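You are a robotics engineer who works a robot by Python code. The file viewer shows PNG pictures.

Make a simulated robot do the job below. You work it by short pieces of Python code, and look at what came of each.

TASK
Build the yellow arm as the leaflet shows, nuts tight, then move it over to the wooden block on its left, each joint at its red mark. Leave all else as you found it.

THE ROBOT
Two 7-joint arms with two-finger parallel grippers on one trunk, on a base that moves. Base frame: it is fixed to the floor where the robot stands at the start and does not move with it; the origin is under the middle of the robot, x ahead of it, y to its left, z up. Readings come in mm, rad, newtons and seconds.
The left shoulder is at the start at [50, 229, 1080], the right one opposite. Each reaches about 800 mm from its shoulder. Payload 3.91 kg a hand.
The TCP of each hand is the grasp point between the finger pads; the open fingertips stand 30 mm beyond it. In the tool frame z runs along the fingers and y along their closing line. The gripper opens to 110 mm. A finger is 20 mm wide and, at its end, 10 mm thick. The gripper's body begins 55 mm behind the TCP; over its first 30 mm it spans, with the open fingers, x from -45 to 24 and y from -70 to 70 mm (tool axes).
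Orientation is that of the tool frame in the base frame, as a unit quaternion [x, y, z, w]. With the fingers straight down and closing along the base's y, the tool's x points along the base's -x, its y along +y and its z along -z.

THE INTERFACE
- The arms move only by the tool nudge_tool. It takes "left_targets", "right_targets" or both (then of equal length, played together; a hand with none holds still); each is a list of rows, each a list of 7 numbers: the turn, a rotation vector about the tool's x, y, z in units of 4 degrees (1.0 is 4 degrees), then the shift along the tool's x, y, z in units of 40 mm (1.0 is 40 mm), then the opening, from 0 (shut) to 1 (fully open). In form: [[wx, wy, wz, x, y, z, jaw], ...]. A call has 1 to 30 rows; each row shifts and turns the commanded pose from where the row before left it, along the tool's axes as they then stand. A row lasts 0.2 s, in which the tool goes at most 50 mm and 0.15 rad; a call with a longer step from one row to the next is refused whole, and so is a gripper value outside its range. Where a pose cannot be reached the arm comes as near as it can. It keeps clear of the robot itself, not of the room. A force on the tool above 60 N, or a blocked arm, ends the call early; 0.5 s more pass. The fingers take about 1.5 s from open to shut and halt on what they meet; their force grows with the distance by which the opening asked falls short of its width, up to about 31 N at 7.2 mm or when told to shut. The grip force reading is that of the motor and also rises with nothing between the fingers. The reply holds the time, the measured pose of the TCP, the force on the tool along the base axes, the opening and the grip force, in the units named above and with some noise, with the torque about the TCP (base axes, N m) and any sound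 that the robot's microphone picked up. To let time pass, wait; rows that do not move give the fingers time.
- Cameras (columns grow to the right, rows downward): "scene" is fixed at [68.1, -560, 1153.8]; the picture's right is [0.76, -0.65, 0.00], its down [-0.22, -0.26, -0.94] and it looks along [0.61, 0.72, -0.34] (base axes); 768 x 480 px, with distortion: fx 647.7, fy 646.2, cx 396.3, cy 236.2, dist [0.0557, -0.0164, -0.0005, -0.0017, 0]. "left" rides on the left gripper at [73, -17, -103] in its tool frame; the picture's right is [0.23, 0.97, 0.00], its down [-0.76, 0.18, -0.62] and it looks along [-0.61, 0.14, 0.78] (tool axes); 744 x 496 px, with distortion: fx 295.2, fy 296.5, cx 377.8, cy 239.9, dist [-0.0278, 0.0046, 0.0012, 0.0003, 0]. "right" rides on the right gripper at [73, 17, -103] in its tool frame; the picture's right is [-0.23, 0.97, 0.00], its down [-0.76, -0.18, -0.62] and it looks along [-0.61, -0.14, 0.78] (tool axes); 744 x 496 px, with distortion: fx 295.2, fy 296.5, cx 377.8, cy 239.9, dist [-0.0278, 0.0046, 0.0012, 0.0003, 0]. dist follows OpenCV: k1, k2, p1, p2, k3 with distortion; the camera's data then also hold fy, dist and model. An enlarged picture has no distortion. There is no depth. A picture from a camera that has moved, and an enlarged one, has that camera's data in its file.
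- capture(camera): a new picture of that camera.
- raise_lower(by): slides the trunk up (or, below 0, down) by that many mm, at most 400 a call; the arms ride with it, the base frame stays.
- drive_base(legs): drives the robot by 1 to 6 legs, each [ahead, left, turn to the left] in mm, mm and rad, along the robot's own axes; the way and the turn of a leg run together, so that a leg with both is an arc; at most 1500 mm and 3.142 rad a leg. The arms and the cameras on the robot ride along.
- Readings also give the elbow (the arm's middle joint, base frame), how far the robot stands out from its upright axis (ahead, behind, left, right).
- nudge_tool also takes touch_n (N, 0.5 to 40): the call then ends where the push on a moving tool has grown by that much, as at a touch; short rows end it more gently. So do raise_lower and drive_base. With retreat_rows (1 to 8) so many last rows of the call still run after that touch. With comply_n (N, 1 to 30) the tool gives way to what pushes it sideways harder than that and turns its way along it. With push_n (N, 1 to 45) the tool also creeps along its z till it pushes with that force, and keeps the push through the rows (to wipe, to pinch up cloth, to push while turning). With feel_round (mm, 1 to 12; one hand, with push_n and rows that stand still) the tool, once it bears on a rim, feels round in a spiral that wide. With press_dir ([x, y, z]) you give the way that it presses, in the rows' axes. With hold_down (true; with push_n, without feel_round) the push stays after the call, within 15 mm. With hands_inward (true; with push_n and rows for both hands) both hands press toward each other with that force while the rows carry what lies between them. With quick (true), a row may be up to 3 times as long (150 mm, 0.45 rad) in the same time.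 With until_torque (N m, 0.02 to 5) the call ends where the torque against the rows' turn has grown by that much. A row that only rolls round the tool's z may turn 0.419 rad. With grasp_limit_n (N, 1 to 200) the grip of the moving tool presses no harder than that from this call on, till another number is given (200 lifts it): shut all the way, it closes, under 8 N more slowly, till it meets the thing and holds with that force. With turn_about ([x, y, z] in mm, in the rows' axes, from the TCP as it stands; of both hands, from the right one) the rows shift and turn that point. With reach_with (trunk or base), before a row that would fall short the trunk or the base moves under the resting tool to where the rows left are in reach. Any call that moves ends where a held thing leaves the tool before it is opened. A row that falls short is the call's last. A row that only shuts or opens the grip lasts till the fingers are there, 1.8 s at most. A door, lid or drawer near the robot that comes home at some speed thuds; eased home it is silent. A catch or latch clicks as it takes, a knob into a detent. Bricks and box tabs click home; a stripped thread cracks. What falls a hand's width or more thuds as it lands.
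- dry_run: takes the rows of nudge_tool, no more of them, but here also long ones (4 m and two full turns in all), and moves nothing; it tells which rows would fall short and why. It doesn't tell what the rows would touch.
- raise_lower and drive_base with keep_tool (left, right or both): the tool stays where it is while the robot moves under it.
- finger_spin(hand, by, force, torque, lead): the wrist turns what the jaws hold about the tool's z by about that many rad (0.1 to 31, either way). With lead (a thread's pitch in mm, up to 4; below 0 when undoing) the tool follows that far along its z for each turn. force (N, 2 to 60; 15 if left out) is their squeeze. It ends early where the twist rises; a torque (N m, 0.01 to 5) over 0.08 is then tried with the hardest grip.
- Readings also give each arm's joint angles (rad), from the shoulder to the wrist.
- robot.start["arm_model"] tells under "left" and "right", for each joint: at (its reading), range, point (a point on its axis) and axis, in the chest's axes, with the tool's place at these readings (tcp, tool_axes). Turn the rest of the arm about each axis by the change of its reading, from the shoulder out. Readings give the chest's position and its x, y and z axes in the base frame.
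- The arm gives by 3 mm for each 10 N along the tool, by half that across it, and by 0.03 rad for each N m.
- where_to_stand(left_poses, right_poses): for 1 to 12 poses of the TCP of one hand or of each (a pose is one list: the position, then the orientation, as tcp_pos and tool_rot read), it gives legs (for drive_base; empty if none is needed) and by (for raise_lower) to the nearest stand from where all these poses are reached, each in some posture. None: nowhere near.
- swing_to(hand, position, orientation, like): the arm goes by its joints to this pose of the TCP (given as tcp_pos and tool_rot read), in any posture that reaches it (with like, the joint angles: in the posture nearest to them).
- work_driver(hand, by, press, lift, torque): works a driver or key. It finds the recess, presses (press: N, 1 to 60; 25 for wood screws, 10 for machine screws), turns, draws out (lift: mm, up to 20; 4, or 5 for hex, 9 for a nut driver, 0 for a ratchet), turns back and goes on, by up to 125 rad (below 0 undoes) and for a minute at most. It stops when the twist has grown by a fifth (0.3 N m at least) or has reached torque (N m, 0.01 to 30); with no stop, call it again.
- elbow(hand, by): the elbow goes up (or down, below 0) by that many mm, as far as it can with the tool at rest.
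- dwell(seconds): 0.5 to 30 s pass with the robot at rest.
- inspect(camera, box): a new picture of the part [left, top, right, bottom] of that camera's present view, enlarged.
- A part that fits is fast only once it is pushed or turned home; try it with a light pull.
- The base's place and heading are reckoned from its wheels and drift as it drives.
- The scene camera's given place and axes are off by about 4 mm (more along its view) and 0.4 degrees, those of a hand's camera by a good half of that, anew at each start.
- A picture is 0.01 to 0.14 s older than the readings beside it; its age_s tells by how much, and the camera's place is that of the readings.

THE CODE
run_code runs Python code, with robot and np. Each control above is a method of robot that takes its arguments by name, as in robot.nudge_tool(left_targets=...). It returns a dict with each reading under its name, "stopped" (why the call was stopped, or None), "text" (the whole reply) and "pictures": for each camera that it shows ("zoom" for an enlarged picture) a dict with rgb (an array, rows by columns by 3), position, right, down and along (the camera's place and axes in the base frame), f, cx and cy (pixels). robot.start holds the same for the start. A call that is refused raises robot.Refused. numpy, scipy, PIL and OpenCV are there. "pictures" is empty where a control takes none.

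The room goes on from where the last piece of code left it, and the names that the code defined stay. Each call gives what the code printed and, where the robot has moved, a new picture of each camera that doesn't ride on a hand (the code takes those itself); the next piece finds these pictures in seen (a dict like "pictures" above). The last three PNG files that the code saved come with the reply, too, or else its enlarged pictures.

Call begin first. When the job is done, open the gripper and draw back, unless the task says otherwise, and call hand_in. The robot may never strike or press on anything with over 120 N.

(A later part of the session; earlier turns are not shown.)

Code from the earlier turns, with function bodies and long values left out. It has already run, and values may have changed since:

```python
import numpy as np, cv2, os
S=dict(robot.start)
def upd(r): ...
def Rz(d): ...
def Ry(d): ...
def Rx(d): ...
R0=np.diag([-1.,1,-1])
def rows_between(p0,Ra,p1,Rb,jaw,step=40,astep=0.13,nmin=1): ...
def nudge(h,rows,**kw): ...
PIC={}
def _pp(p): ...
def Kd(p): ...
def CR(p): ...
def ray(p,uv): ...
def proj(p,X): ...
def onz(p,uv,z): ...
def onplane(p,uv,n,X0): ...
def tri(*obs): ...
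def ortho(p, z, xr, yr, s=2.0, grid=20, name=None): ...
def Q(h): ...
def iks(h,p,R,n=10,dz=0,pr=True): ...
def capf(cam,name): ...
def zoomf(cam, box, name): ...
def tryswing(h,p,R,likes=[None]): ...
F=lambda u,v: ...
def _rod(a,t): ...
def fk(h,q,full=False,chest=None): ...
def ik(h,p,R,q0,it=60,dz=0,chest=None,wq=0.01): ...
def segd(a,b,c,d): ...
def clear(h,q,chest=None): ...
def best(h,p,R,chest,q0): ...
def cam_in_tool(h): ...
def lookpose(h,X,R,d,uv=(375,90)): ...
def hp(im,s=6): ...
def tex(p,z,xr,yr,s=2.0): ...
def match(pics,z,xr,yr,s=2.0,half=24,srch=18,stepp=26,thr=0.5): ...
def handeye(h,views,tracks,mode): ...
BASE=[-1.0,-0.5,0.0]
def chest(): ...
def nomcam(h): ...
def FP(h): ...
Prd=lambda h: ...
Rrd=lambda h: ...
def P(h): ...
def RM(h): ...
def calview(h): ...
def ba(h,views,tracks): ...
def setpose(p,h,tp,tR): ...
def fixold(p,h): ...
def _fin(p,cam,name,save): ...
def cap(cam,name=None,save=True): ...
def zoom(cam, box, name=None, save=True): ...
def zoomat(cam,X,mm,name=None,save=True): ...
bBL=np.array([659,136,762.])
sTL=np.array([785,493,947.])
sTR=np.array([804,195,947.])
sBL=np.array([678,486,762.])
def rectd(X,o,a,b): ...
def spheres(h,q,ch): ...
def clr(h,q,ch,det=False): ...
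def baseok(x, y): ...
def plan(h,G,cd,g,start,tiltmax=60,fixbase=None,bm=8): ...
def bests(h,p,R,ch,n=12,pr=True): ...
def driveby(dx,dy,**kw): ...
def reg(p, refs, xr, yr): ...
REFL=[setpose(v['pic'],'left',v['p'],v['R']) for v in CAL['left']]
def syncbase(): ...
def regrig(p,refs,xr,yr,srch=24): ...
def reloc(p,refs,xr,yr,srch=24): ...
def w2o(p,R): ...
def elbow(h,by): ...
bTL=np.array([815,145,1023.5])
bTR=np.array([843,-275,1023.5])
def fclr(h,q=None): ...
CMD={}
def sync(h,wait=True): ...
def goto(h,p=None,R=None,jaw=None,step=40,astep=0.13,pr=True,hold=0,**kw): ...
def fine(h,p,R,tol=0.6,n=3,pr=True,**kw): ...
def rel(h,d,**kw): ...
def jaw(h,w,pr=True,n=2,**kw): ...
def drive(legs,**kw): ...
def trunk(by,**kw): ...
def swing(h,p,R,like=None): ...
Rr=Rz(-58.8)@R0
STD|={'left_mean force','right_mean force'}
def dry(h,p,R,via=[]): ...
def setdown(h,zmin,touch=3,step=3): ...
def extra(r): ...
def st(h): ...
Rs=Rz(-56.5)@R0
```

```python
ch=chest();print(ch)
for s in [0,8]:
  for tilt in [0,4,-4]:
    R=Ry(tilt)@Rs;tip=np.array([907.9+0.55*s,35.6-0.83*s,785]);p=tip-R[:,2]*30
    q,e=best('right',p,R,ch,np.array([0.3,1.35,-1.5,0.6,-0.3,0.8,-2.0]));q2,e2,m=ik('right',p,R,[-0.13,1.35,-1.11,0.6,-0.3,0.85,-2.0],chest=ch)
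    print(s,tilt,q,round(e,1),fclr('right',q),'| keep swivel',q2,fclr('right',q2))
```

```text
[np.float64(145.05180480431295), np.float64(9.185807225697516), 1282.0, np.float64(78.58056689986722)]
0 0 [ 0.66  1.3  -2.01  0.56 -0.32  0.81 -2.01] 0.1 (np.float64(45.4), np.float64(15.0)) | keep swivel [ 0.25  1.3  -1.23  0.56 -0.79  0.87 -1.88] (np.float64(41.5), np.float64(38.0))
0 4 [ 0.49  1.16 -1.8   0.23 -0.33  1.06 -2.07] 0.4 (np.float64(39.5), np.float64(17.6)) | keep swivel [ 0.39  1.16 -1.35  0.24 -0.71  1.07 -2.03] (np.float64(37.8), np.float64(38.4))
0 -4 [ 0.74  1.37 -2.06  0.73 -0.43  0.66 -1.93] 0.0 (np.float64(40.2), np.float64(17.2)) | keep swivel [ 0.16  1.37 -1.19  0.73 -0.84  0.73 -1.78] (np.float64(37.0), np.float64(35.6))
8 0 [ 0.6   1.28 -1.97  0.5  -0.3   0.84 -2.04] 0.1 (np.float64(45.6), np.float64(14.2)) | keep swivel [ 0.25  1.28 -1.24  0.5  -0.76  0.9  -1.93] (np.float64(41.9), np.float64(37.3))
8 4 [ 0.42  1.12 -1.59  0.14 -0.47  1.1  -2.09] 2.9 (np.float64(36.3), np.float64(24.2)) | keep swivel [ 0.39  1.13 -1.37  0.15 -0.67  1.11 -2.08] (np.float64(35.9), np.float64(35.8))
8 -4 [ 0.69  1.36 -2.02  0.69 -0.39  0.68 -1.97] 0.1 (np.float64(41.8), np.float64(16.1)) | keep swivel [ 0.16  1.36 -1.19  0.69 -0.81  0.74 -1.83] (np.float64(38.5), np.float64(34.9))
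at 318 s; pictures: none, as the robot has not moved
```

```python
Rs=Rz(-56.7)@R0
for z in [1000,920,870,848]:
    goto('right',[910 if z>900 else 909,34,z],Rs,step=25);print(fclr('right'))
    if extra(S) or S['stopped']: break
elbow('right',20);print(fclr('right'))
zoom('scene',[490,20,690,145],'a');
```

```text
R t 319.0 p [ 909.4   35.2 1000.7] x [-0.55  0.83 -0.  ] z [-0.   -0.01 -1.  ] F [0.4, 0.0, 0.2] T [-0.02, 0.0, -0.01] w 40.8 gf 0.1 q [-0.21  1.93 -1.03  1.12 -0.4   0.87 -1.89]
(np.float64(188.6), np.float64(17.3))
R t 320.3 p [908.9  35.6 920.1] x [-0.55  0.83 -0.  ] z [-0. -0. -1.] F [0.6, -0.6, 0.1] T [0.0, -0.02, 0.01] w 40.8 gf 0.1 q [-0.3   1.7  -0.83  0.98 -0.61  0.83 -1.82]
(np.float64(122.7), np.float64(26.0))
R t 321.5 p [907.6  36.7 871. ] x [-0.55  0.83 -0.  ] z [-0. -0. -1.] F [0.1, 0.4, 1.0] T [-0.02, 0.01, 0.06] w 40.8 gf 0.1 q [-0.24  1.5  -0.69  0.84 -0.9   0.88 -1.75]
(np.float64(84.9), np.float64(40.3))
R t 322.1 p [907.9  36.2 848.2] x [-0.55  0.83 -0.  ] z [-0.   -0.01 -1.  ] F [1.2, -0.6, 0.4] T [-0.02, -0.01, -0.03] w 40.8 gf 0.0 q [-0.14  1.4  -0.68  0.74 -1.02  0.92 -1.75]
(np.float64(66.2), np.float64(47.7))
R t 323.7 p [907.9  37.4 848.4] x [-0.55  0.83 -0.  ] z [-0. -0. -1.] F [0.9, -0.5, 0.4] T [0.01, -0.03, 0.03] w 40.8 gf 0.0 q [ 0.39  1.44 -1.44  0.74 -0.73  0.84 -1.83]
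   elbow [680.2, -34.4, 1227.7]
(np.float64(69.6), np.float64(33.0))
at 324 s; pictures: scene, a.png
```

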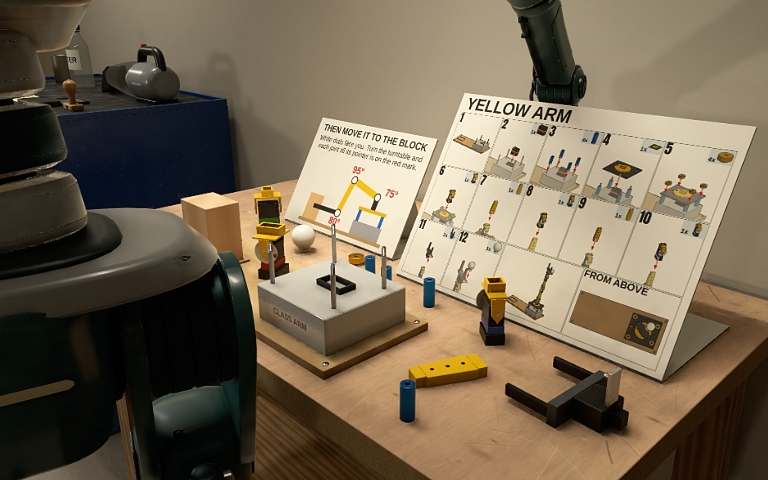

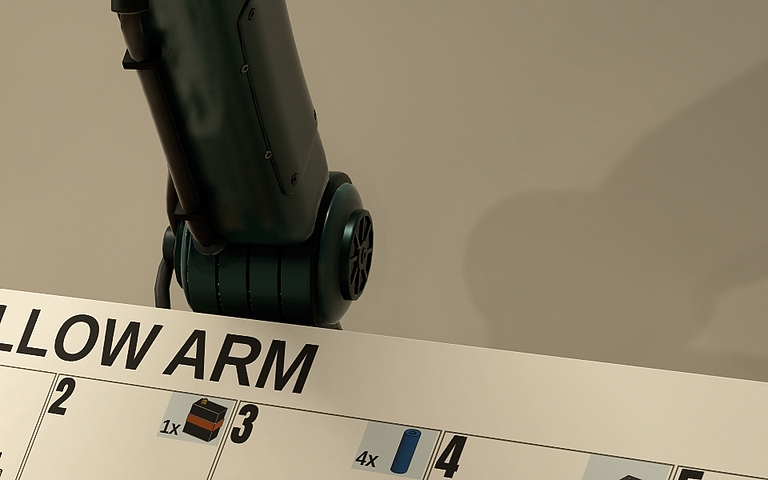

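```python
PIC['lf0']=PIC['a']
def leafshift(name='lf1'):
    p=zoom('scene',[490,20,690,145],name)
    a=cv2.cvtColor(PIC['lf0']['rgb'],cv2.COLOR_RGB2GRAY)[350:440,20:460];b=cv2.cvtColor(p['rgb'],cv2.COLOR_RGB2GRAY)[335:455,5:475]
    r=cv2.matchTemplate(b,a,cv2.TM_CCOEFF_NORMED);_,m,_,l=cv2.minMaxLoc(r);print('leaflet shift px',l[0]-15,l[1]-15,round(m,2))
elbow('right',25);print(fclr('right'));sync('right')
goto('right',[909.5,33.5,835],Rs,step=8,hold=1);print(fclr('right'))
zoomat('right',[907,35,790],100,'sv2')
ortho('sv2',794,(870,940),(0,70),8,10,'c');leafshift()
```

```text
R t 325.6 p [908.2  36.6 850.4] x [-0.55  0.83 -0.  ] z [-0.   -0.01 -1.  ] F [0.5, -0.3, 0.7] T [-0.01, 0.02, 0.0] w 40.8 gf 0.0 q [ 1.13  1.41 -2.47  0.75 -0.35  0.78 -1.96]
   elbow [687.4, -10.5, 1238.1]
(np.float64(73.4), np.float64(15.2))
R t 326.9 p [909.1  32.6 836. ] x [-0.55  0.83 -0.  ] z [-0. -0. -1.] F [0.4, 0.6, 0.2] T [-0.04, 0.02, -0.02] w 40.8 gf 0.0 q [ 0.99  1.35 -2.42  0.68 -0.21  0.79 -2.04]
(np.float64(63.2), np.float64(9.1))
leaflet shift px 0 0 0.98
at 327 s; pictures: scene, sv2.png, c.png, lf1.png
```

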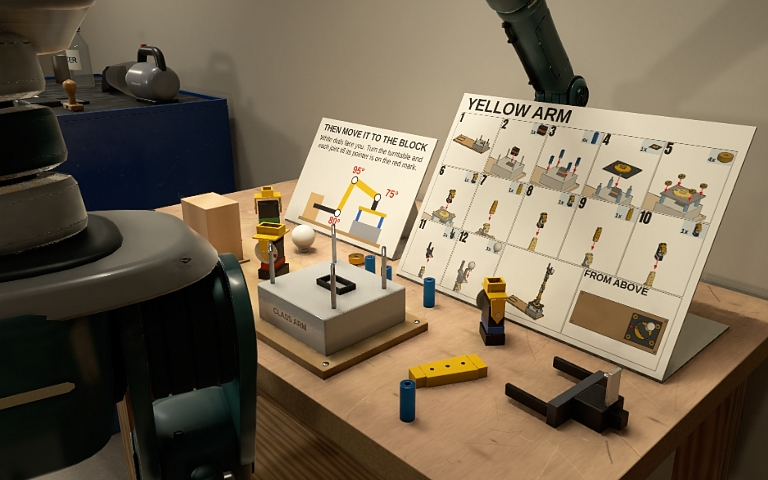

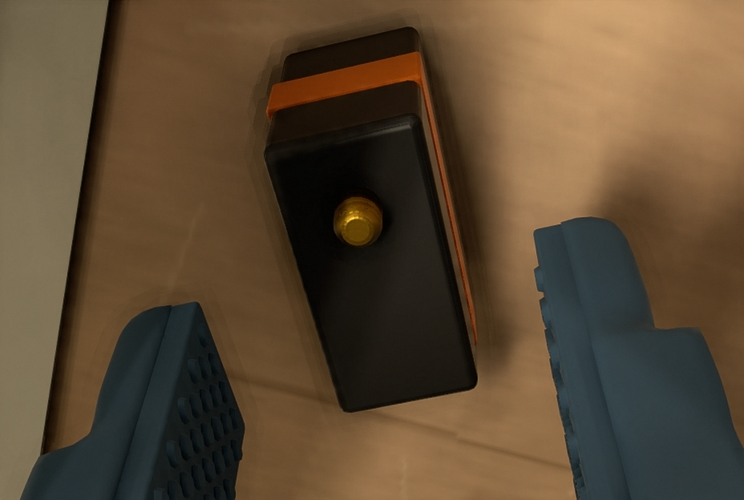

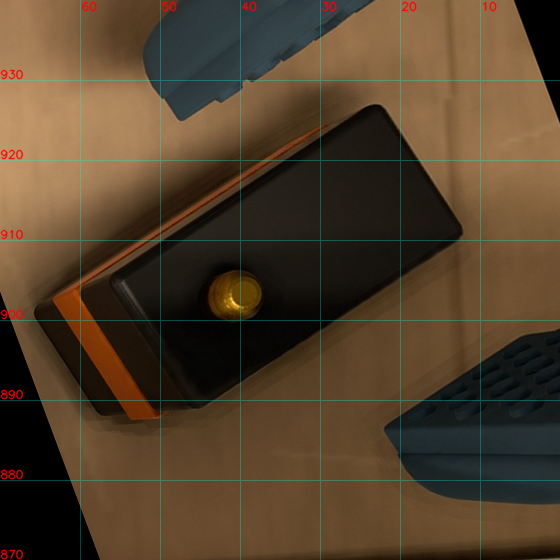

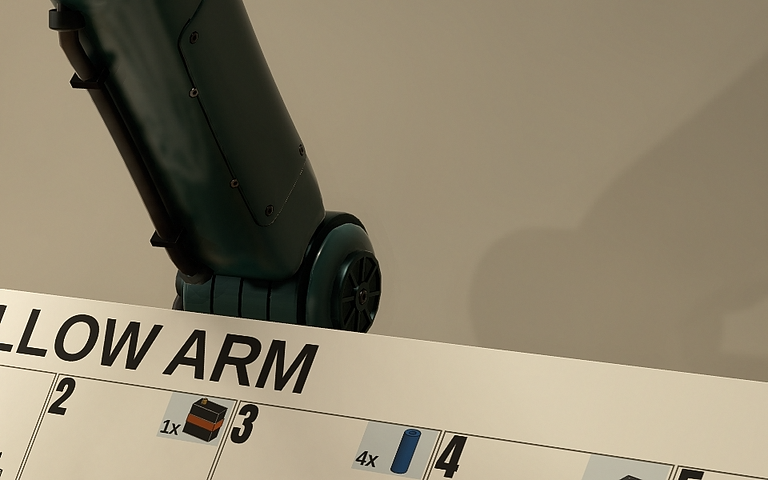

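```python
goto('right',[908.8,34,826],Rs,step=5,hold=1);print(fclr('right'))
goto('right',[908.8,34,816],Rs,step=3,hold=1,touch_n=4);print(fclr('right'))
leafshift()
jaw('right',0,grasp_limit_n=20)
rel('right',[0,0,25],step=8,hold=2);print(fclr('right'))
cap('right','b');
```

```text
R t 327.7 p [908.9  32.3 824.5] x [-0.55  0.83 -0.  ] z [-0.   -0.01 -1.  ] F [-0.3, -1.1, 0.0] T [0.02, 0.04, 0.04] w 40.8 gf 0.0 q [ 0.9   1.31 -2.4   0.62 -0.14  0.79 -2.06]
(np.float64(54.4), np.float64(6.0))
R t 328.9 p [909.3  32.9 816.7] x [-0.55  0.83 -0.  ] z [-0. -0. -1.] F [-0.2, -1.0, 0.2] T [-0.02, 0.02, 0.01] w 40.8 gf 0.1 q [ 0.79  1.29 -2.27  0.57 -0.16  0.81 -2.06]
(np.float64(47.9), np.float64(7.1))
leaflet shift px 0 0 0.95
R t 330.5 p [908.7  32.4 816.5] x [-0.55  0.83 -0.  ] z [ 0. -0. -1.] F [-0.4, 0.8, -0.2] T [0.03, 0.01, -0.02] w 19.2 gf 18.5 q [ 0.79  1.29 -2.27  0.58 -0.16  0.8  -2.06]
R t 331.8 p [909.1  32.  837.3] x [-0.55  0.84 -0.01] z [ 0.   -0.01 -1.  ] F [-0.8, -0.3, 0.1] T [0.01, 0.01, -0.01] w 19.2 gf 17.8 q [ 0.85  1.39 -2.14  0.7  -0.41  0.79 -1.96]
(np.float64(63.5), np.float64(17.8))
at 332 s; pictures: scene, lf1.png, b.png
```

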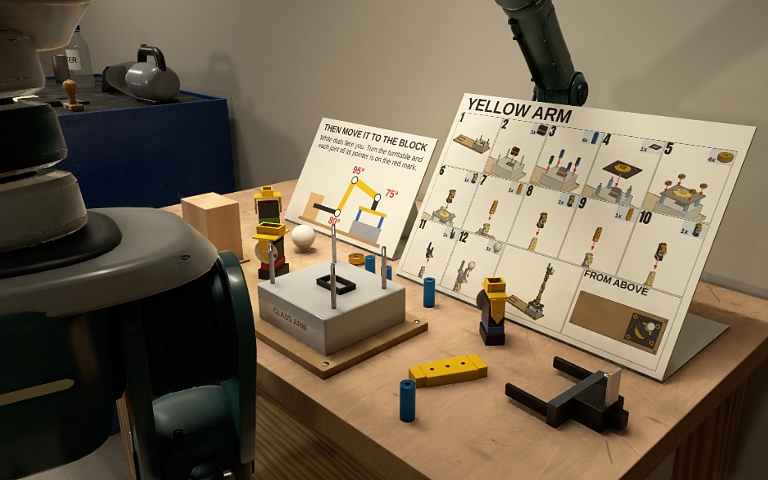

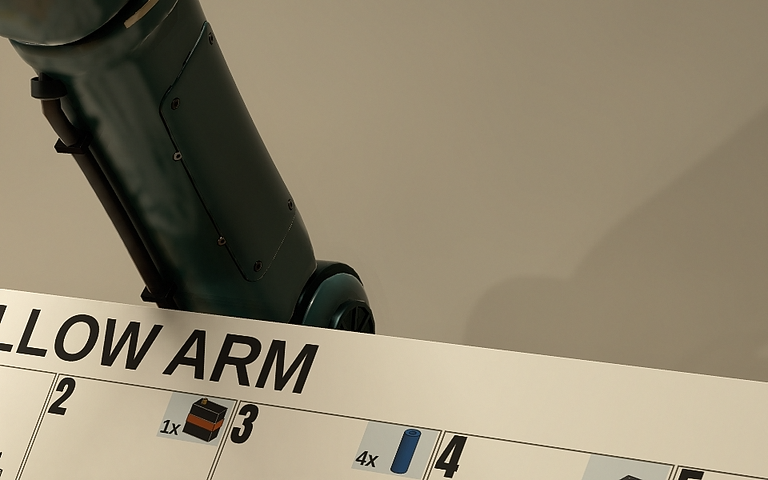

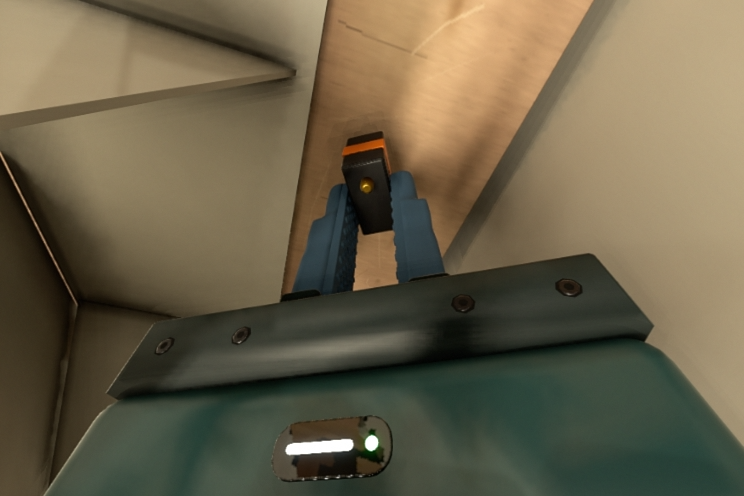

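```python
goto('right',[912,34,1120],Rs,step=25);print(fclr('right'))
goto('right',[760,60,1120],Rs,step=30)
dry('right',[450,190,840],Rs,via=[([620,200,1080],Rs),([460,200,950],Rs)])
goto('right',[620,200,1080],Rs,step=30)
goto('right',[450,195,950],Rs,step=30)
cap('right','a');
```

```text
R t 334.8 p [ 911.    31.  1116.1] x [-0.55  0.84 -0.  ] z [-0.   -0.01 -1.  ] F [-0.2, 0.4, -0.5] T [0.0, 0.01, -0.03] w 19.2 gf 18.0 q [ 1.15  1.93 -1.31  1.16 -1.39  1.51 -1.54]
(np.float64(288.5), np.float64(78.9))
R t 336.5 p [ 757.9   58.6 1120.6] x [-0.55  0.83  0.  ] z [-0.  0. -1.] F [-0.2, 0.9, 0.3] T [-0.01, 0.03, 0.02] w 19.2 gf 18.3 q [ 1.16  2.23 -1.32  1.92 -1.36  1.41 -1.08]
8 every row is in reach
R t 338.3 p [ 619.1  198.4 1077.2] x [-0.55  0.84  0.  ] z [-0. -0. -1.] F [-0.2, 0.4, -0.6] T [0.0, 0.0, -0.01] w 19.2 gf 18.5 q [ 1.1   1.82 -1.22  2.23 -1.55  1.42 -0.34]
R t 340.2 p [447.4 195.8 948.3] x [-0.55  0.84  0.  ] z [-0.  0. -1.] F [-0.2, 1.1, 0.2] T [0.0, 0.0, 0.02] w 19.2 gf 18.5 q [ 0.81  1.32 -1.44  2.46 -2.17  1.34  0.42]
at 340 s; pictures: scene, a.png
```

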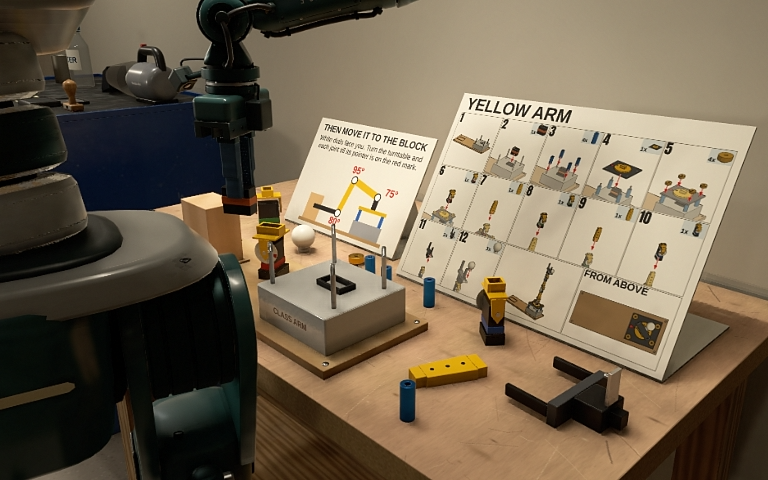

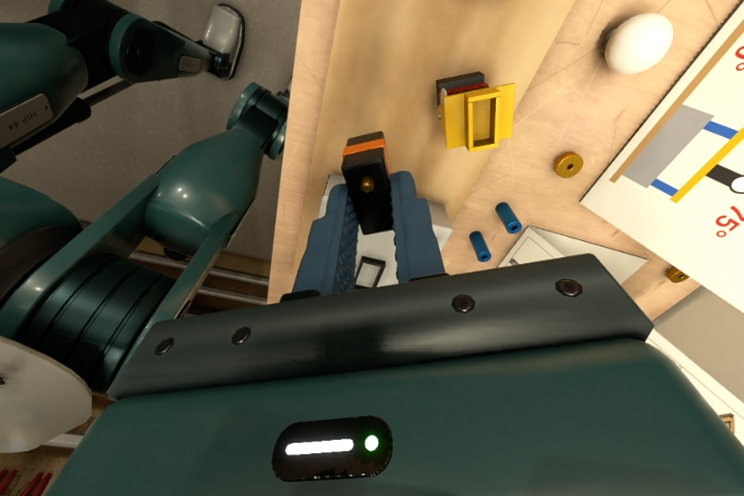

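```python
goto('right',[445,192,840],Rs,step=20)
setdown('right',822)
jaw('right',36)
rel('right',[0,0,110],step=20)
cap('right','a');
```

```text
R t 342.5 p [445.9 190.7 837.7] x [-0.55  0.84  0.  ] z [-0. -0. -1.] F [-0.5, -0.5, -0.2] T [-0.02, -0.01, -0.05] w 19.2 gf 18.3 q [ 0.66  1.16 -1.59  2.19 -2.42  1.14  0.45]
R t 344.9 p [445.9 192.  827.2] x [-0.55  0.84  0.  ] z [-0.  0. -1.] F [-0.4, 0.2, 1.3] T [0.02, -0.02, 0.01] w 19.2 gf 17.9 q [ 0.64  1.14 -1.59  2.15 -2.44  1.11  0.45] STOP: touch
   mean F [0.43, 0.12, 0.05] z 827.2
R t 346.1 p [445.7 192.1 827.2] x [-0.55  0.84  0.  ] z [-0.  0. -1.] F [-1.2, -0.9, -0.4] T [-0.03, 0.01, 0.01] w 36.5 gf 0.1 q [ 0.64  1.14 -1.59  2.15 -2.44  1.11  0.45]
R t 347.7 p [444.6 191.6 935.5] x [-0.55  0.84  0.  ] z [-0. -0. -1.] F [0.2, -1.0, -0.8] T [-0.01, 0.02, 0.02] w 36.5 gf 0.0 q [ 0.78  1.3  -1.46  2.44 -2.22  1.32  0.43]
at 348 s; pictures: scene, a.png
```

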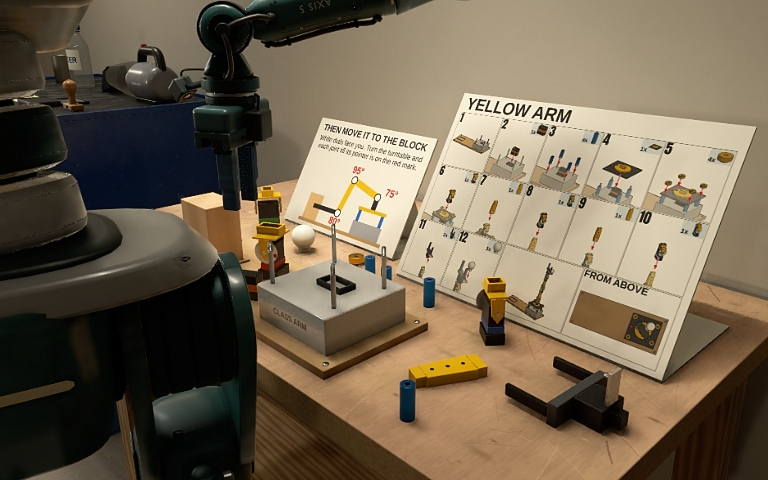

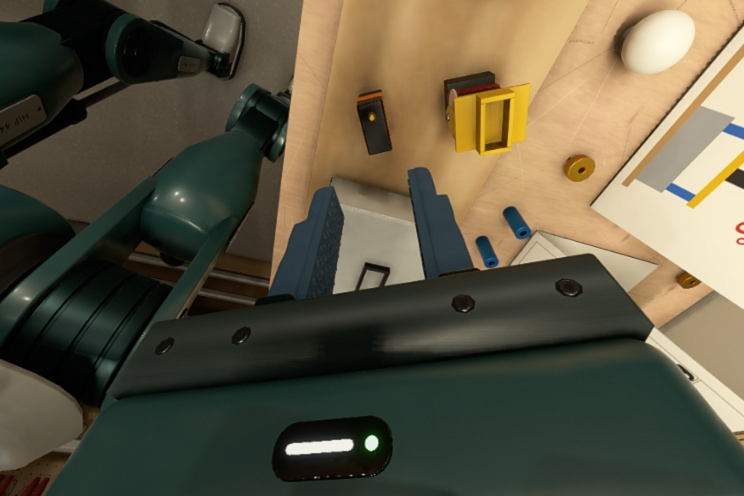

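```python
for nm,tip in [('B',[911.5,146,765]),('A',[889,235,764])]:
  for by in [220,300]:
    for cz in [1130,1200,1280]:
      s=''
      for tilt in [0,12,24]:
        ch=[142-0.064*by,by,cz,78.5];R=Rx(-tilt)@Rz(-86)@R0;p=np.array(tip)-30*R[:,2]
        q,e=best('right',p,R,ch,np.array([0.6,1.4,-1.8,0.8,-0.3,0.8,-1.6]))
        X,r,pos,Rt,pts=spheres('right',q,ch)
        s+=' | t%d e%.0f q4 %.2f clr %.0f'%(tilt,e,q[3],(np.minimum(rectd(X,bTL,bTR,bBL),rectd(X,sTL,sTR,sBL))-r).min())
      print(nm,by,cz,s)
print(R)
```

```text
B 220 1130  | t0 e0 q4 0.84 clr -6 | t12 e0 q4 0.87 clr 12 | t24 e0 q4 0.84 clr 24
B 220 1200  | t0 e0 q4 0.60 clr -5 | t12 e0 q4 0.63 clr 16 | t24 e0 q4 0.56 clr 47
B 220 1280  | t0 e15 q4 0.13 clr -16 | t12 e13 q4 0.13 clr 16 | t24 e19 q4 0.13 clr 36
B 300 1130  | t0 e0 q4 0.61 clr -2 | t12 e0 q4 0.72 clr 26 | t24 e0 q4 0.75 clr 45
B 300 1200  | t0 e3 q4 0.15 clr -7 | t12 e0 q4 0.38 clr 30 | t24 e0 q4 0.41 clr 42
B 300 1280  | t0 e31 q4 0.13 clr -7 | t12 e25 q4 0.13 clr 29 | t24 e26 q4 0.13 clr 35
A 220 1130  | t0 e0 q4 1.06 clr 40 | t12 e0 q4 1.03 clr 39 | t24 e0 q4 0.95 clr 33
A 220 1200  | t0 e0 q4 0.88 clr 36 | t12 e0 q4 0.83 clr 39 | t24 e0 q4 0.71 clr 41
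A 220 1280  | t0 e0 q4 0.44 clr 40 | t12 e0 q4 0.31 clr 39 | t24 e9 q4 0.14 clr 29
A 300 1130  | t0 e0 q4 0.99 clr 40 | t12 e0 q4 1.01 clr 39 | t24 e0 q4 0.98 clr 41
A 300 1200  | t0 e0 q4 0.79 clr 40 | t12 e0 q4 0.81 clr 39 | t24 e0 q4 0.76 clr 41
A 300 1280  | t0 e1 q4 0.17 clr 39 | t12 e0 q4 0.21 clr 39 | t24 e6 q4 0.14 clr 29
[[-0.07  1.    0.  ]
 [ 0.91  0.06 -0.41]
 [-0.41 -0.03 -0.91]]
at 348 s; pictures: none, as the robot has not moved
```

```python
def rb(p): return Rz(BASE[2])@np.array(p,float)+[BASE[0],BASE[1],0]
goto('right',[620,200,1120],Rs,step=30)
goto('right',[740,60,1200],Rz(-86)@R0,step=30)
goto('left',rb([110,540,1230]),RM('left'))
driveby(-28,0);driveby(120-BASE[0],290-BASE[1])
trunk(-100)
z=zoom('right',[190,0,560,246],'a')
reloc(z,[REFL[0],REFL[1],REFL[12],REFL[14]],(540,720),(60,440))
st('right');cap('right','b');
```

```text
R t 350.0 p [ 620.2  198.8 1121.5] x [-0.55  0.84  0.  ] z [-0.  0. -1.] F [-0.4, -0.4, 0.0] T [0.01, -0.05, 0.0] w 36.5 gf 0.1 q [ 1.11  1.83 -1.07  2.23 -1.45  1.54 -0.36]
R t 351.9 p [ 738.2   58.9 1199.3] x [-0.07  1.   -0.  ] z [-0.   -0.01 -1.  ] F [-0.1, 0.7, 0.0] T [-0.02, -0.01, 0.02] w 36.5 gf 0.1 q [ 1.22  2.25 -1.09  1.94 -1.29  1.68 -0.51]
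L t 353.1 p [-360.7  224.6 1226.3] x [0.95 0.32 0.  ] z [ 0.  0. -1.] F [0.0, 0.0, 0.4] T [-0.01, 0.01, 0.04] w 109.7 gf 0.1 q [ 1.42  2.4  -1.06  2.08 -1.26  1.87 -1.28]
drive [[-5.54, 27.45, 0.0]] dt 1.2 [115.4, 1.1, 1.364] chest [ 117.     9.5 1283.    78.6] stop None []
drive [[275.52, 52.59, 0.0]] dt 2.3 [119.4, 284.5, 1.362] chest [ 119.3  292.8 1283.    78.6] stop None []
trunk 1183.0 None []
reg n 249 143 cam shift [-1.79 -2.37] rot 0.13 dz -0.8
BASE [117.81 288.98  78.73] WC [0.74 0.59 1.33]
R t 358.4 p [ 711.1  340.8 1101.5] x [-0.07  1.   -0.01] z [-0.   -0.01 -1.  ] F [-0.8, 0.2, 0.0] T [-0.02, 0.0, 0.01] w 36.5 gf 0.0 q [ 1.21  2.25 -1.09  1.94 -1.29  1.68 -0.51]
at 358 s; pictures: scene, a.png, b.png
```

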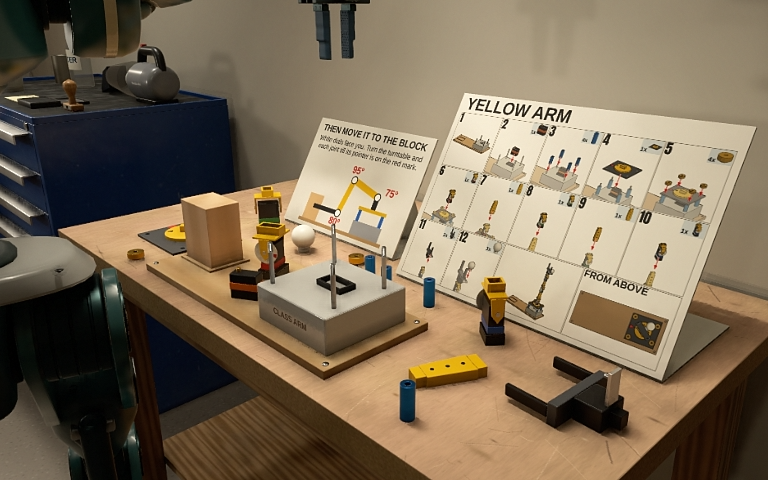

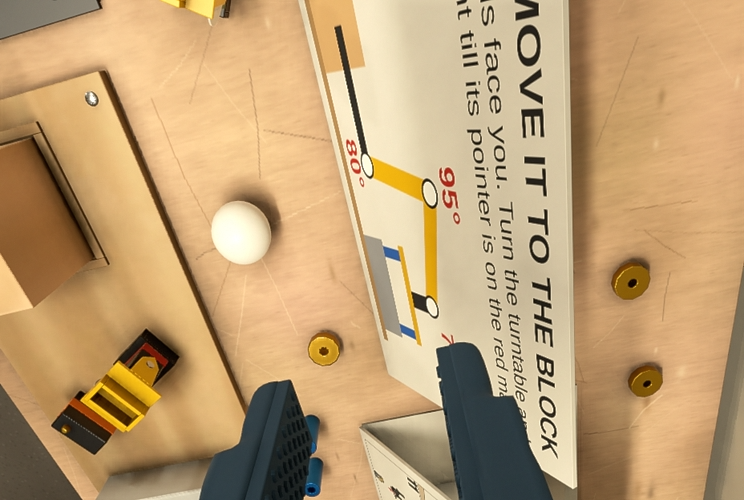

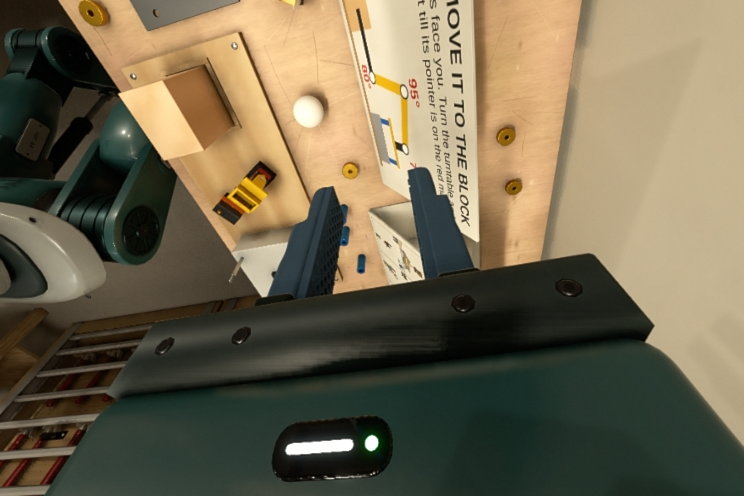

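```python
def fullclr(h):
    X,r,pos,Rt,pts=spheres(h,Q(h),chest())
    return 'big %.0f small %.0f wall %.0f'%((rectd(X,bTL,bTR,bBL)-r).min(),(rectd(X,sTL,sTR,sBL)-r).min(),(1002-0.063*X[:,1]-X[:,0]-r).min()),fclr(h)[1]
Rn=Rz(-86)@R0
goto('right',[895,240,1060],Rn,jaw=40/110,step=30)
elbow('right',150);print(fullclr('right'));sync('right')
for z in [970,900,850]:
    goto('right',[893,236,z],Rn,step=25);print(fullclr('right'))
elbow('right',30);print(fullclr('right'));sync('right')
zoomat('right',[889,235,770],80,'a')
ortho('a',771,(860,920),(205,265),9,10,'b');
```

```text
R t 360.5 p [ 894.8  239.7 1058. ] x [-0.07  1.    0.  ] z [-0.  0. -1.] F [0.1, 0.9, -0.6] T [-0.02, -0.02, -0.04] w 40.0 gf 0.2 q [ 1.18  2.02 -1.27  1.04 -1.4   1.61 -1.22]
R t 362.6 p [ 895.1  239.9 1059.9] x [-0.07  1.    0.  ] z [ 0.  0. -1.] F [0.3, -0.1, 0.0] T [-0.05, -0.01, 0.02] w 40.0 gf 0.2 q [ 0.05  2.19 -1.36  1.04 -0.24  1.18 -1.62] right hand out of reach, approached as far as the arm can: row 1
   elbow [614.7, 228.1, 1347.2]
('big 97 small 115 wall 21', np.float64(12.6))
R t 364.4 p [891.7 235.4 968.9] x [-0.07  1.    0.  ] z [-0.  0. -1.] F [0.2, -1.0, -0.1] T [0.0, 0.01, 0.02] w 40.0 gf 0.0 q [ 0.07  2.05 -1.4   1.08 -0.27  0.99 -1.61]
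('big 45 small 47 wall 25', np.float64(12.8))
R t 365.5 p [894.2 235.  898.4] x [-0.07  1.    0.  ] z [-0.  0. -1.] F [0.0, 0.5, -0.6] T [0.01, 0.03, 0.0] w 40.0 gf 0.1 q [ 0.07  1.88 -1.41  1.01 -0.28  0.9  -1.61]
('big 50 small 26 wall 23', np.float64(12.9))
R t 366.9 p [895.  234.7 850.5] x [-0.07  1.    0.  ] z [ 0.  0. -1.] F [-0.4, -0.1, 0.5] T [0.0, 0.01, -0.01] w 40.0 gf 0.0 q [ 0.07  1.76 -1.41  0.92 -0.29  0.86 -1.61]
('big 67 small 23 wall 22', np.float64(13.1))
R t 367.4 p [895.1 235.3 850.6] x [-0.07  1.    0.  ] z [ 0.  0. -1.] F [0.2, 0.7, 0.7] T [0.0, -0.02, 0.0] w 40.0 gf 0.0 q [ 0.07  1.76 -1.41  0.92 -0.29  0.86 -1.61] right hand out of reach, approached as far as the arm can: row 1
   elbow [658.1, 223.6, 1219.5]
('big 67 small 23 wall 22', np.float64(13.2))
at 368 s; pictures: scene, a.png, b.png
```

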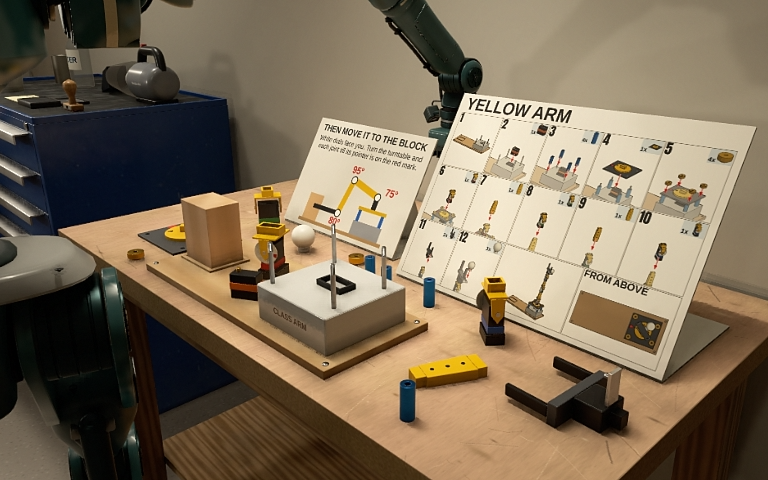

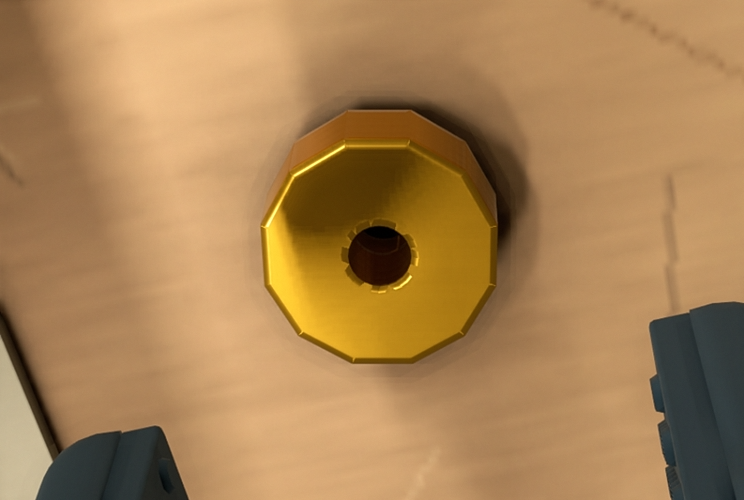

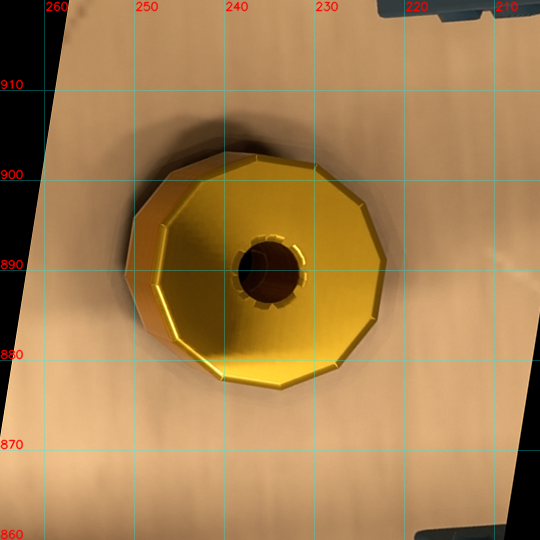

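```python
Rn=Rz(-99)@R0
fine('right',[889.8,235,815],Rn);print(fullclr('right'))
goto('right',[889.8,235,792.5],Rn,step=5,touch_n=4,hold=1);print(fullclr('right'))
jaw('right',0,grasp_limit_n=15)
rel('right',[3,0,40],step=10,hold=2)
cap('right','a');
```

```text
R t 370.2 p [889.8 236.6 816.1] x [0.16 0.99 0.  ] z [-0.  0. -1.] F [0.1, 0.4, 0.2] T [0.0, -0.01, 0.0] w 40.0 gf 0.1 q [ 0.04  1.68 -1.39  0.88 -0.29  0.82 -1.39]
('big 60 small 24 wall 26', np.float64(12.9))
R t 371.8 p [890.4 236.  793.2] x [0.16 0.99 0.01] z [-0.    0.01 -1.  ] F [-0.1, -0.6, -0.6] T [-0.01, -0.01, 0.04] w 40.0 gf 0.2 q [ 0.04  1.6  -1.39  0.8  -0.3   0.82 -1.4 ]
('big 55 small 36 wall 25', np.float64(13.5))
R t 373.2 p [889.7 236.3 792.8] x [0.16 0.99 0.01] z [-0.    0.01 -1.  ] F [1.3, -0.3, 0.9] T [-0.01, -0.02, -0.02] w 25.2 gf 13.3 q [ 0.04  1.6  -1.39  0.81 -0.3   0.82 -1.4 ]
R t 374.8 p [892.4 234.6 833.5] x [0.16 0.99 0.  ] z [-0.  0. -1.] F [1.0, -0.6, -0.9] T [0.06, -0.01, -0.01] w 25.2 gf 13.4 q [ 0.03  1.72 -1.39  0.9  -0.28  0.84 -1.4 ]
at 375 s; pictures: scene, a.png
```

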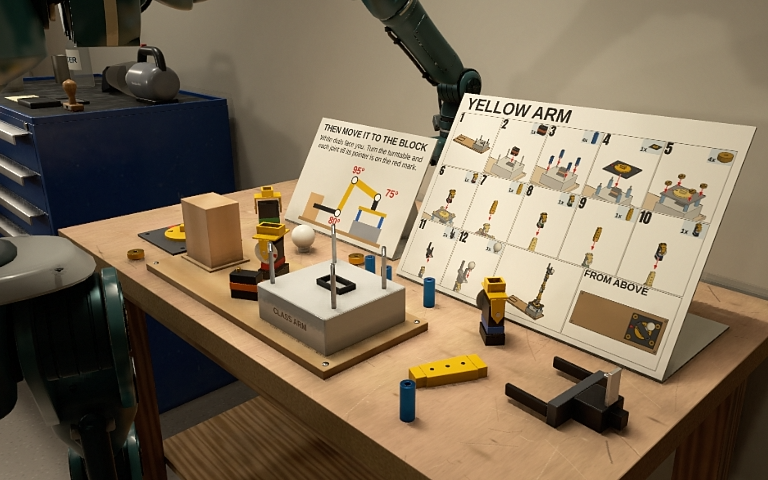

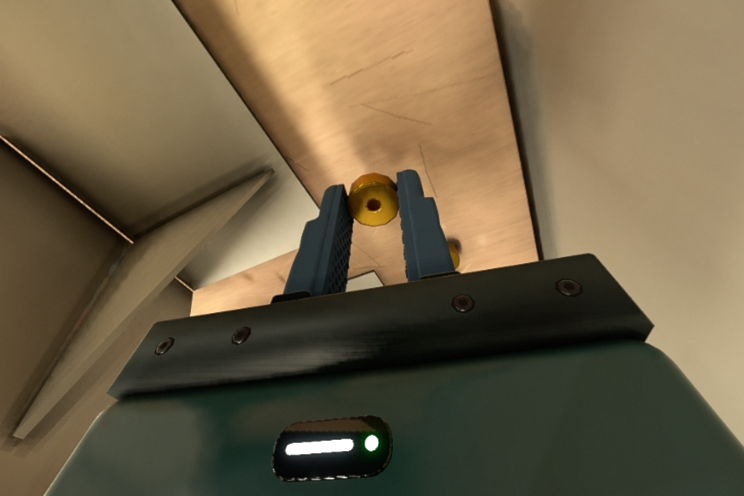

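```python
goto('right',[897,245,1030],Rn,step=25);print(fullclr('right'))
goto('right',[700,262,1010],Rn,step=30);print(fullclr('right'))
goto('right',[612,265,900],Rn,step=30);print(fullclr('right'),S['right_elbow'])
goto('right',[612,265,803],Rn,step=25);print(fullclr('right'),S['right_elbow'])
setdown('right',788)
jaw('right',40)
rel('right',[0,0,100],step=20)
cap('right','a')
goto('right',[720,262,1030],Rn,step=30)
goto('right',[900,250,1040],Rn,step=30)
elbow('right',100);print(fullclr('right'));sync('right')
```

```text
R t 376.9 p [ 896.9  245.1 1032.1] x [0.16 0.99 0.  ] z [-0.  0. -1.] F [0.0, 0.3, -1.1] T [-0.02, 0.04, -0.01] w 25.2 gf 13.1 q [ 0.02  2.14 -1.35  1.04 -0.23  1.13 -1.39]
('big 94 small 93 wall 18', np.float64(12.1))
R t 378.8 p [ 698.8  263.2 1008.7] x [0.16 0.99 0.  ] z [-0.  0. -1.] F [0.0, 0.0, 0.2] T [-0.01, 0.0, -0.02] w 25.2 gf 13.2 q [ 0.5   2.56 -1.43  2.06 -0.87  0.78 -0.78]
('big 99 small 79 wall 215', np.float64(32.8))
R t 380.2 p [613.7 265.4 898.8] x [0.16 0.99 0.  ] z [-0.  0. -1.] F [-0.6, 0.8, -0.3] T [0.01, -0.03, 0.0] w 25.2 gf 13.1 q [ 0.03  2.35 -1.49  2.32 -1.21  0.09 -0.34]
('big 115 small 95 wall 300', np.float64(5.4)) [584.8, 235.0, 1388.6]
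R t 381.4 p [612.4 266.3 802.6] x [0.16 0.99 0.  ] z [-0.  0. -1.] F [-0.4, 0.2, -1.0] T [-0.03, -0.02, 0.0] w 25.2 gf 14.2 q [-0.68  2.09 -1.06  2.16 -0.9  -0.29 -0.48]
('big 87 small 48 wall 268', np.float64(-15.5)) [645.3, 321.7, 1284.1]
R t 383.7 p [611.8 265.6 791.9] x [0.16 0.99 0.  ] z [-0.  0. -1.] F [-0.1, 0.2, 0.7] T [0.0, -0.01, -0.02] w 25.2 gf 13.5 q [-0.74  2.06 -1.    2.13 -0.85 -0.29 -0.52] STOP: touch
   mean F [-0.04, 0.54, -0.12] z 791.9
R t 384.9 p [611.8 265.6 791.9] x [0.16 0.99 0.  ] z [-0.  0. -1.] F [-0.2, -0.5, 0.2] T [-0.01, 0.0, -0.01] w 40.5 gf 0.1 q [-0.74  2.06 -1.    2.13 -0.85 -0.29 -0.52]
R t 386.5 p [610.6 264.8 893.2] x [0.16 0.99 0.  ] z [-0.  0. -1.] F [-1.6, -0.5, 0.1] T [0.0, 0.01, 0.05] w 40.5 gf 0.0 q [-0.06  2.33 -1.46  2.33 -1.25  0.02 -0.28]
R t 388.3 p [ 719.   260.9 1031. ] x [0.16 0.99 0.  ] z [-0.  0. -1.] F [-0.1, -0.3, 0.9] T [0.03, -0.04, -0.01] w 40.5 gf 0.0 q [ 0.54  2.56 -1.4   1.97 -0.85  0.9  -0.81]
R t 390.4 p [ 900.8  247.1 1038.7] x [0.16 0.99 0.  ] z [-0.  0. -1.] F [-0.3, 0.1, -0.1] T [-0.01, 0.0, -0.02] w 40.5 gf 0.1 q [ 0.51  2.07 -1.28  1.01 -0.79  1.28 -1.14]
R t 391.8 p [ 900.6  247.2 1037.8] x [0.16 0.99 0.  ] z [-0.  0. -1.] F [0.0, 0.2, -0.4] T [-0.02, 0.01, 0.01] w 40.5 gf 0.0 q [-0.08  2.15 -1.35  1.02 -0.12  1.14 -1.44] right hand out of reach, approached as far as the arm can: row 1
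   elbow [625.0, 247.1, 1337.3]
('big 100 small 100 wall 14', np.float64(6.1))
at 392 s; pictures: scene, a.png
```

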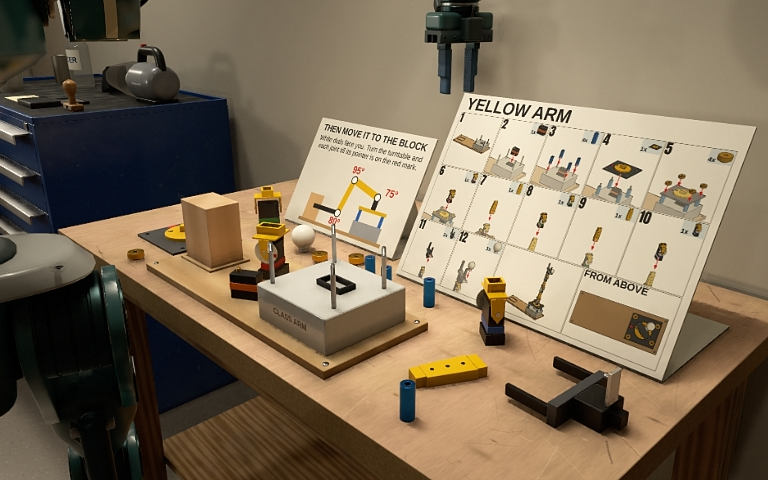

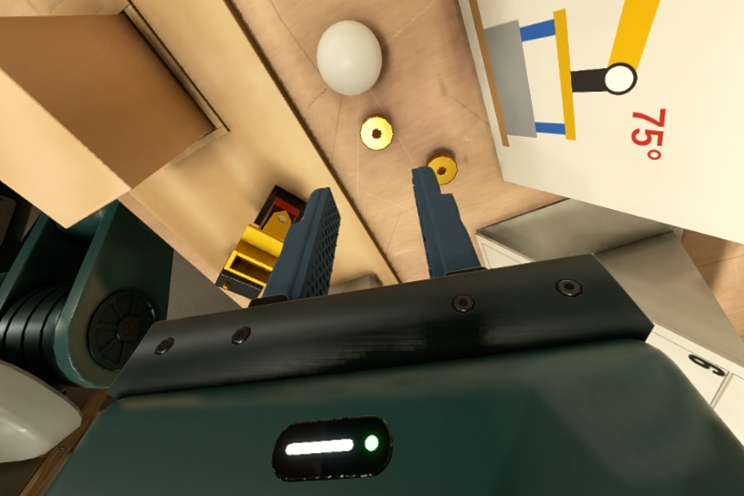

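```python
Rt_=lambda a,t: Rz(a)@Rx(-t)@Rz(-90)@R0
Rn=Rt_(3,22);tip=np.array([909,146,765.5])
for s in [270,200,140,95]:
    p=tip-s*Rn[:,2];p[0]=min(p[0],903) if s>150 else p[0]
    goto('right',p,Rn,step=25);print(fullclr('right'))
    if extra(S): break
sync('right')
zoomat('right',[911.5,146,770],80,'a')
ortho('a',771,(880,940),(116,176),9,10,'b');
```

```text
R t 393.5 p [ 902.1  247.1 1015.8] x [-0.04  0.92 -0.38] z [ 0.02 -0.38 -0.92] F [-0.2, 0.1, 0.4] T [0.0, -0.02, -0.01] w 40.5 gf 0.1 q [-0.46  2.17 -1.13  1.06 -0.35  1.07 -1.4 ]
('big 101 small 83 wall 13', np.float64(-5.2))
R t 394.6 p [903.5 221.9 951.1] x [-0.04  0.92 -0.38] z [ 0.02 -0.38 -0.93] F [0.1, 0.2, 0.1] T [0.01, -0.04, -0.01] w 40.5 gf 0.1 q [-0.51  2.03 -1.1   1.03 -0.39  0.96 -1.38]
('big 62 small 54 wall 14', np.float64(-4.2))
R t 395.8 p [906.5 200.3 895. ] x [-0.04  0.93 -0.38] z [ 0.01 -0.38 -0.93] F [-0.5, -0.6, 0.2] T [-0.02, 0.03, 0.01] w 40.5 gf 0.0 q [-0.58  1.88 -1.    0.93 -0.46  0.92 -1.36]
('big 60 small 34 wall 12', np.float64(-1.6))
R t 396.6 p [906.9 182.1 856.2] x [-0.04  0.92 -0.38] z [ 0.02 -0.38 -0.93] F [0.6, 0.4, 0.5] T [0.0, 0.02, 0.0] w 40.5 gf 0.0 q [-0.64  1.75 -0.88  0.84 -0.56  0.9  -1.34]
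('big 62 small 33 wall 13', np.float64(2.5))
at 397 s; pictures: scene, a.png, b.png
```

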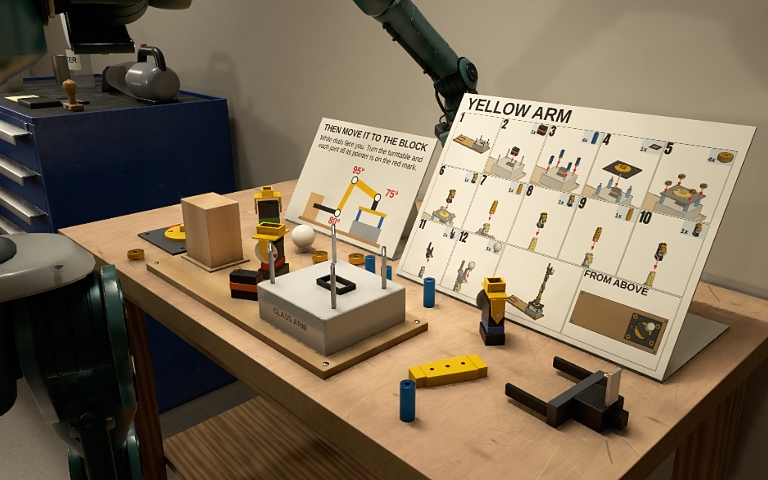

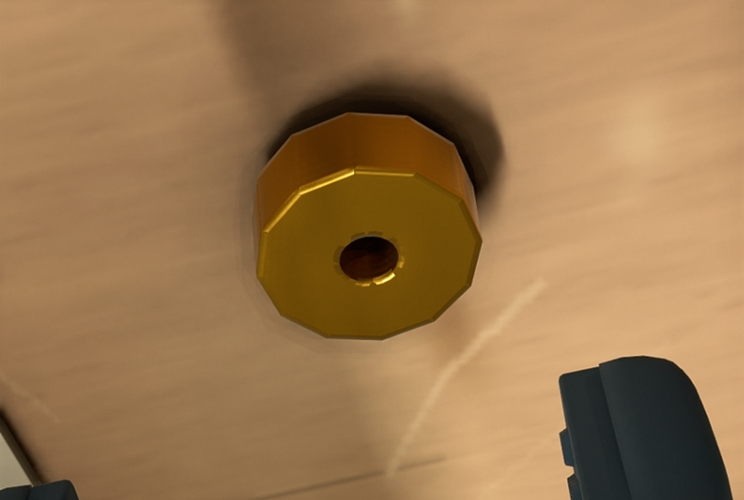

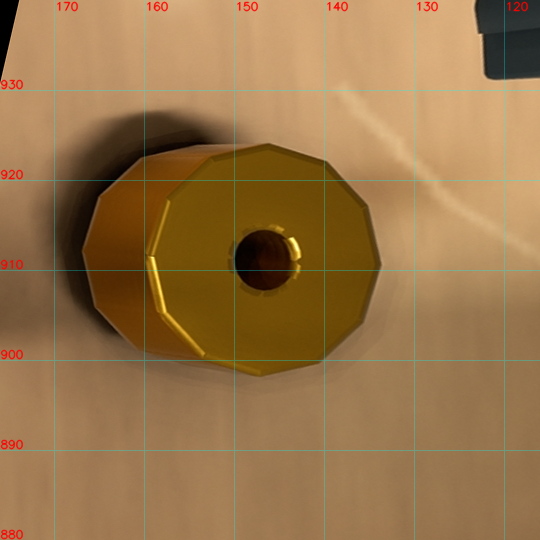

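```python
Rn=Rt_(8,22);tip=np.array([911.3,144.5,765.3])
fine('right',tip-55*Rn[:,2],Rn);print(fullclr('right'))
goto('right',tip-30*Rn[:,2],Rn,step=5,touch_n=4,hold=1);print(fullclr('right'))
jaw('right',0,grasp_limit_n=15)
goto('right',tip-70*Rn[:,2],Rn,step=10,hold=1);print(fullclr('right'))
cap('right','a');
```

```text
R t 399.6 p [909.1 166.  816.6] x [-0.12  0.92 -0.37] z [ 0.06 -0.37 -0.93] F [-0.2, 0.5, -0.2] T [-0.01, 0.0, 0.03] w 40.5 gf 0.1 q [-0.64  1.61 -0.75  0.76 -0.74  0.86 -1.38]
('big 60 small 45 wall 13', np.float64(10.7))
R t 401.2 p [910.  156.9 794.4] x [-0.12  0.92 -0.37] z [ 0.06 -0.37 -0.93] F [0.6, 0.3, 0.1] T [-0.02, -0.02, 0.0] w 40.5 gf 0.0 q [-0.54  1.49 -0.67  0.65 -0.95  0.92 -1.37]
('big 43 small 42 wall 12', np.float64(22.2))
R t 402.6 p [909.4 157.3 793.9] x [-0.13  0.92 -0.37] z [ 0.06 -0.37 -0.93] F [0.7, 0.3, 0.2] T [-0.03, 0.0, 0.0] w 23.4 gf 15.3 q [-0.54  1.49 -0.67  0.65 -0.95  0.92 -1.37]
R t 403.8 p [908.2 171.1 836. ] x [-0.12  0.92 -0.37] z [ 0.06 -0.37 -0.93] F [0.1, 0.0, -0.4] T [0.05, -0.02, 0.0] w 23.4 gf 15.1 q [-0.7   1.71 -0.84  0.83 -0.56  0.82 -1.43]
('big 64 small 34 wall 13', np.float64(1.8))
at 404 s; pictures: scene, a.png
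```

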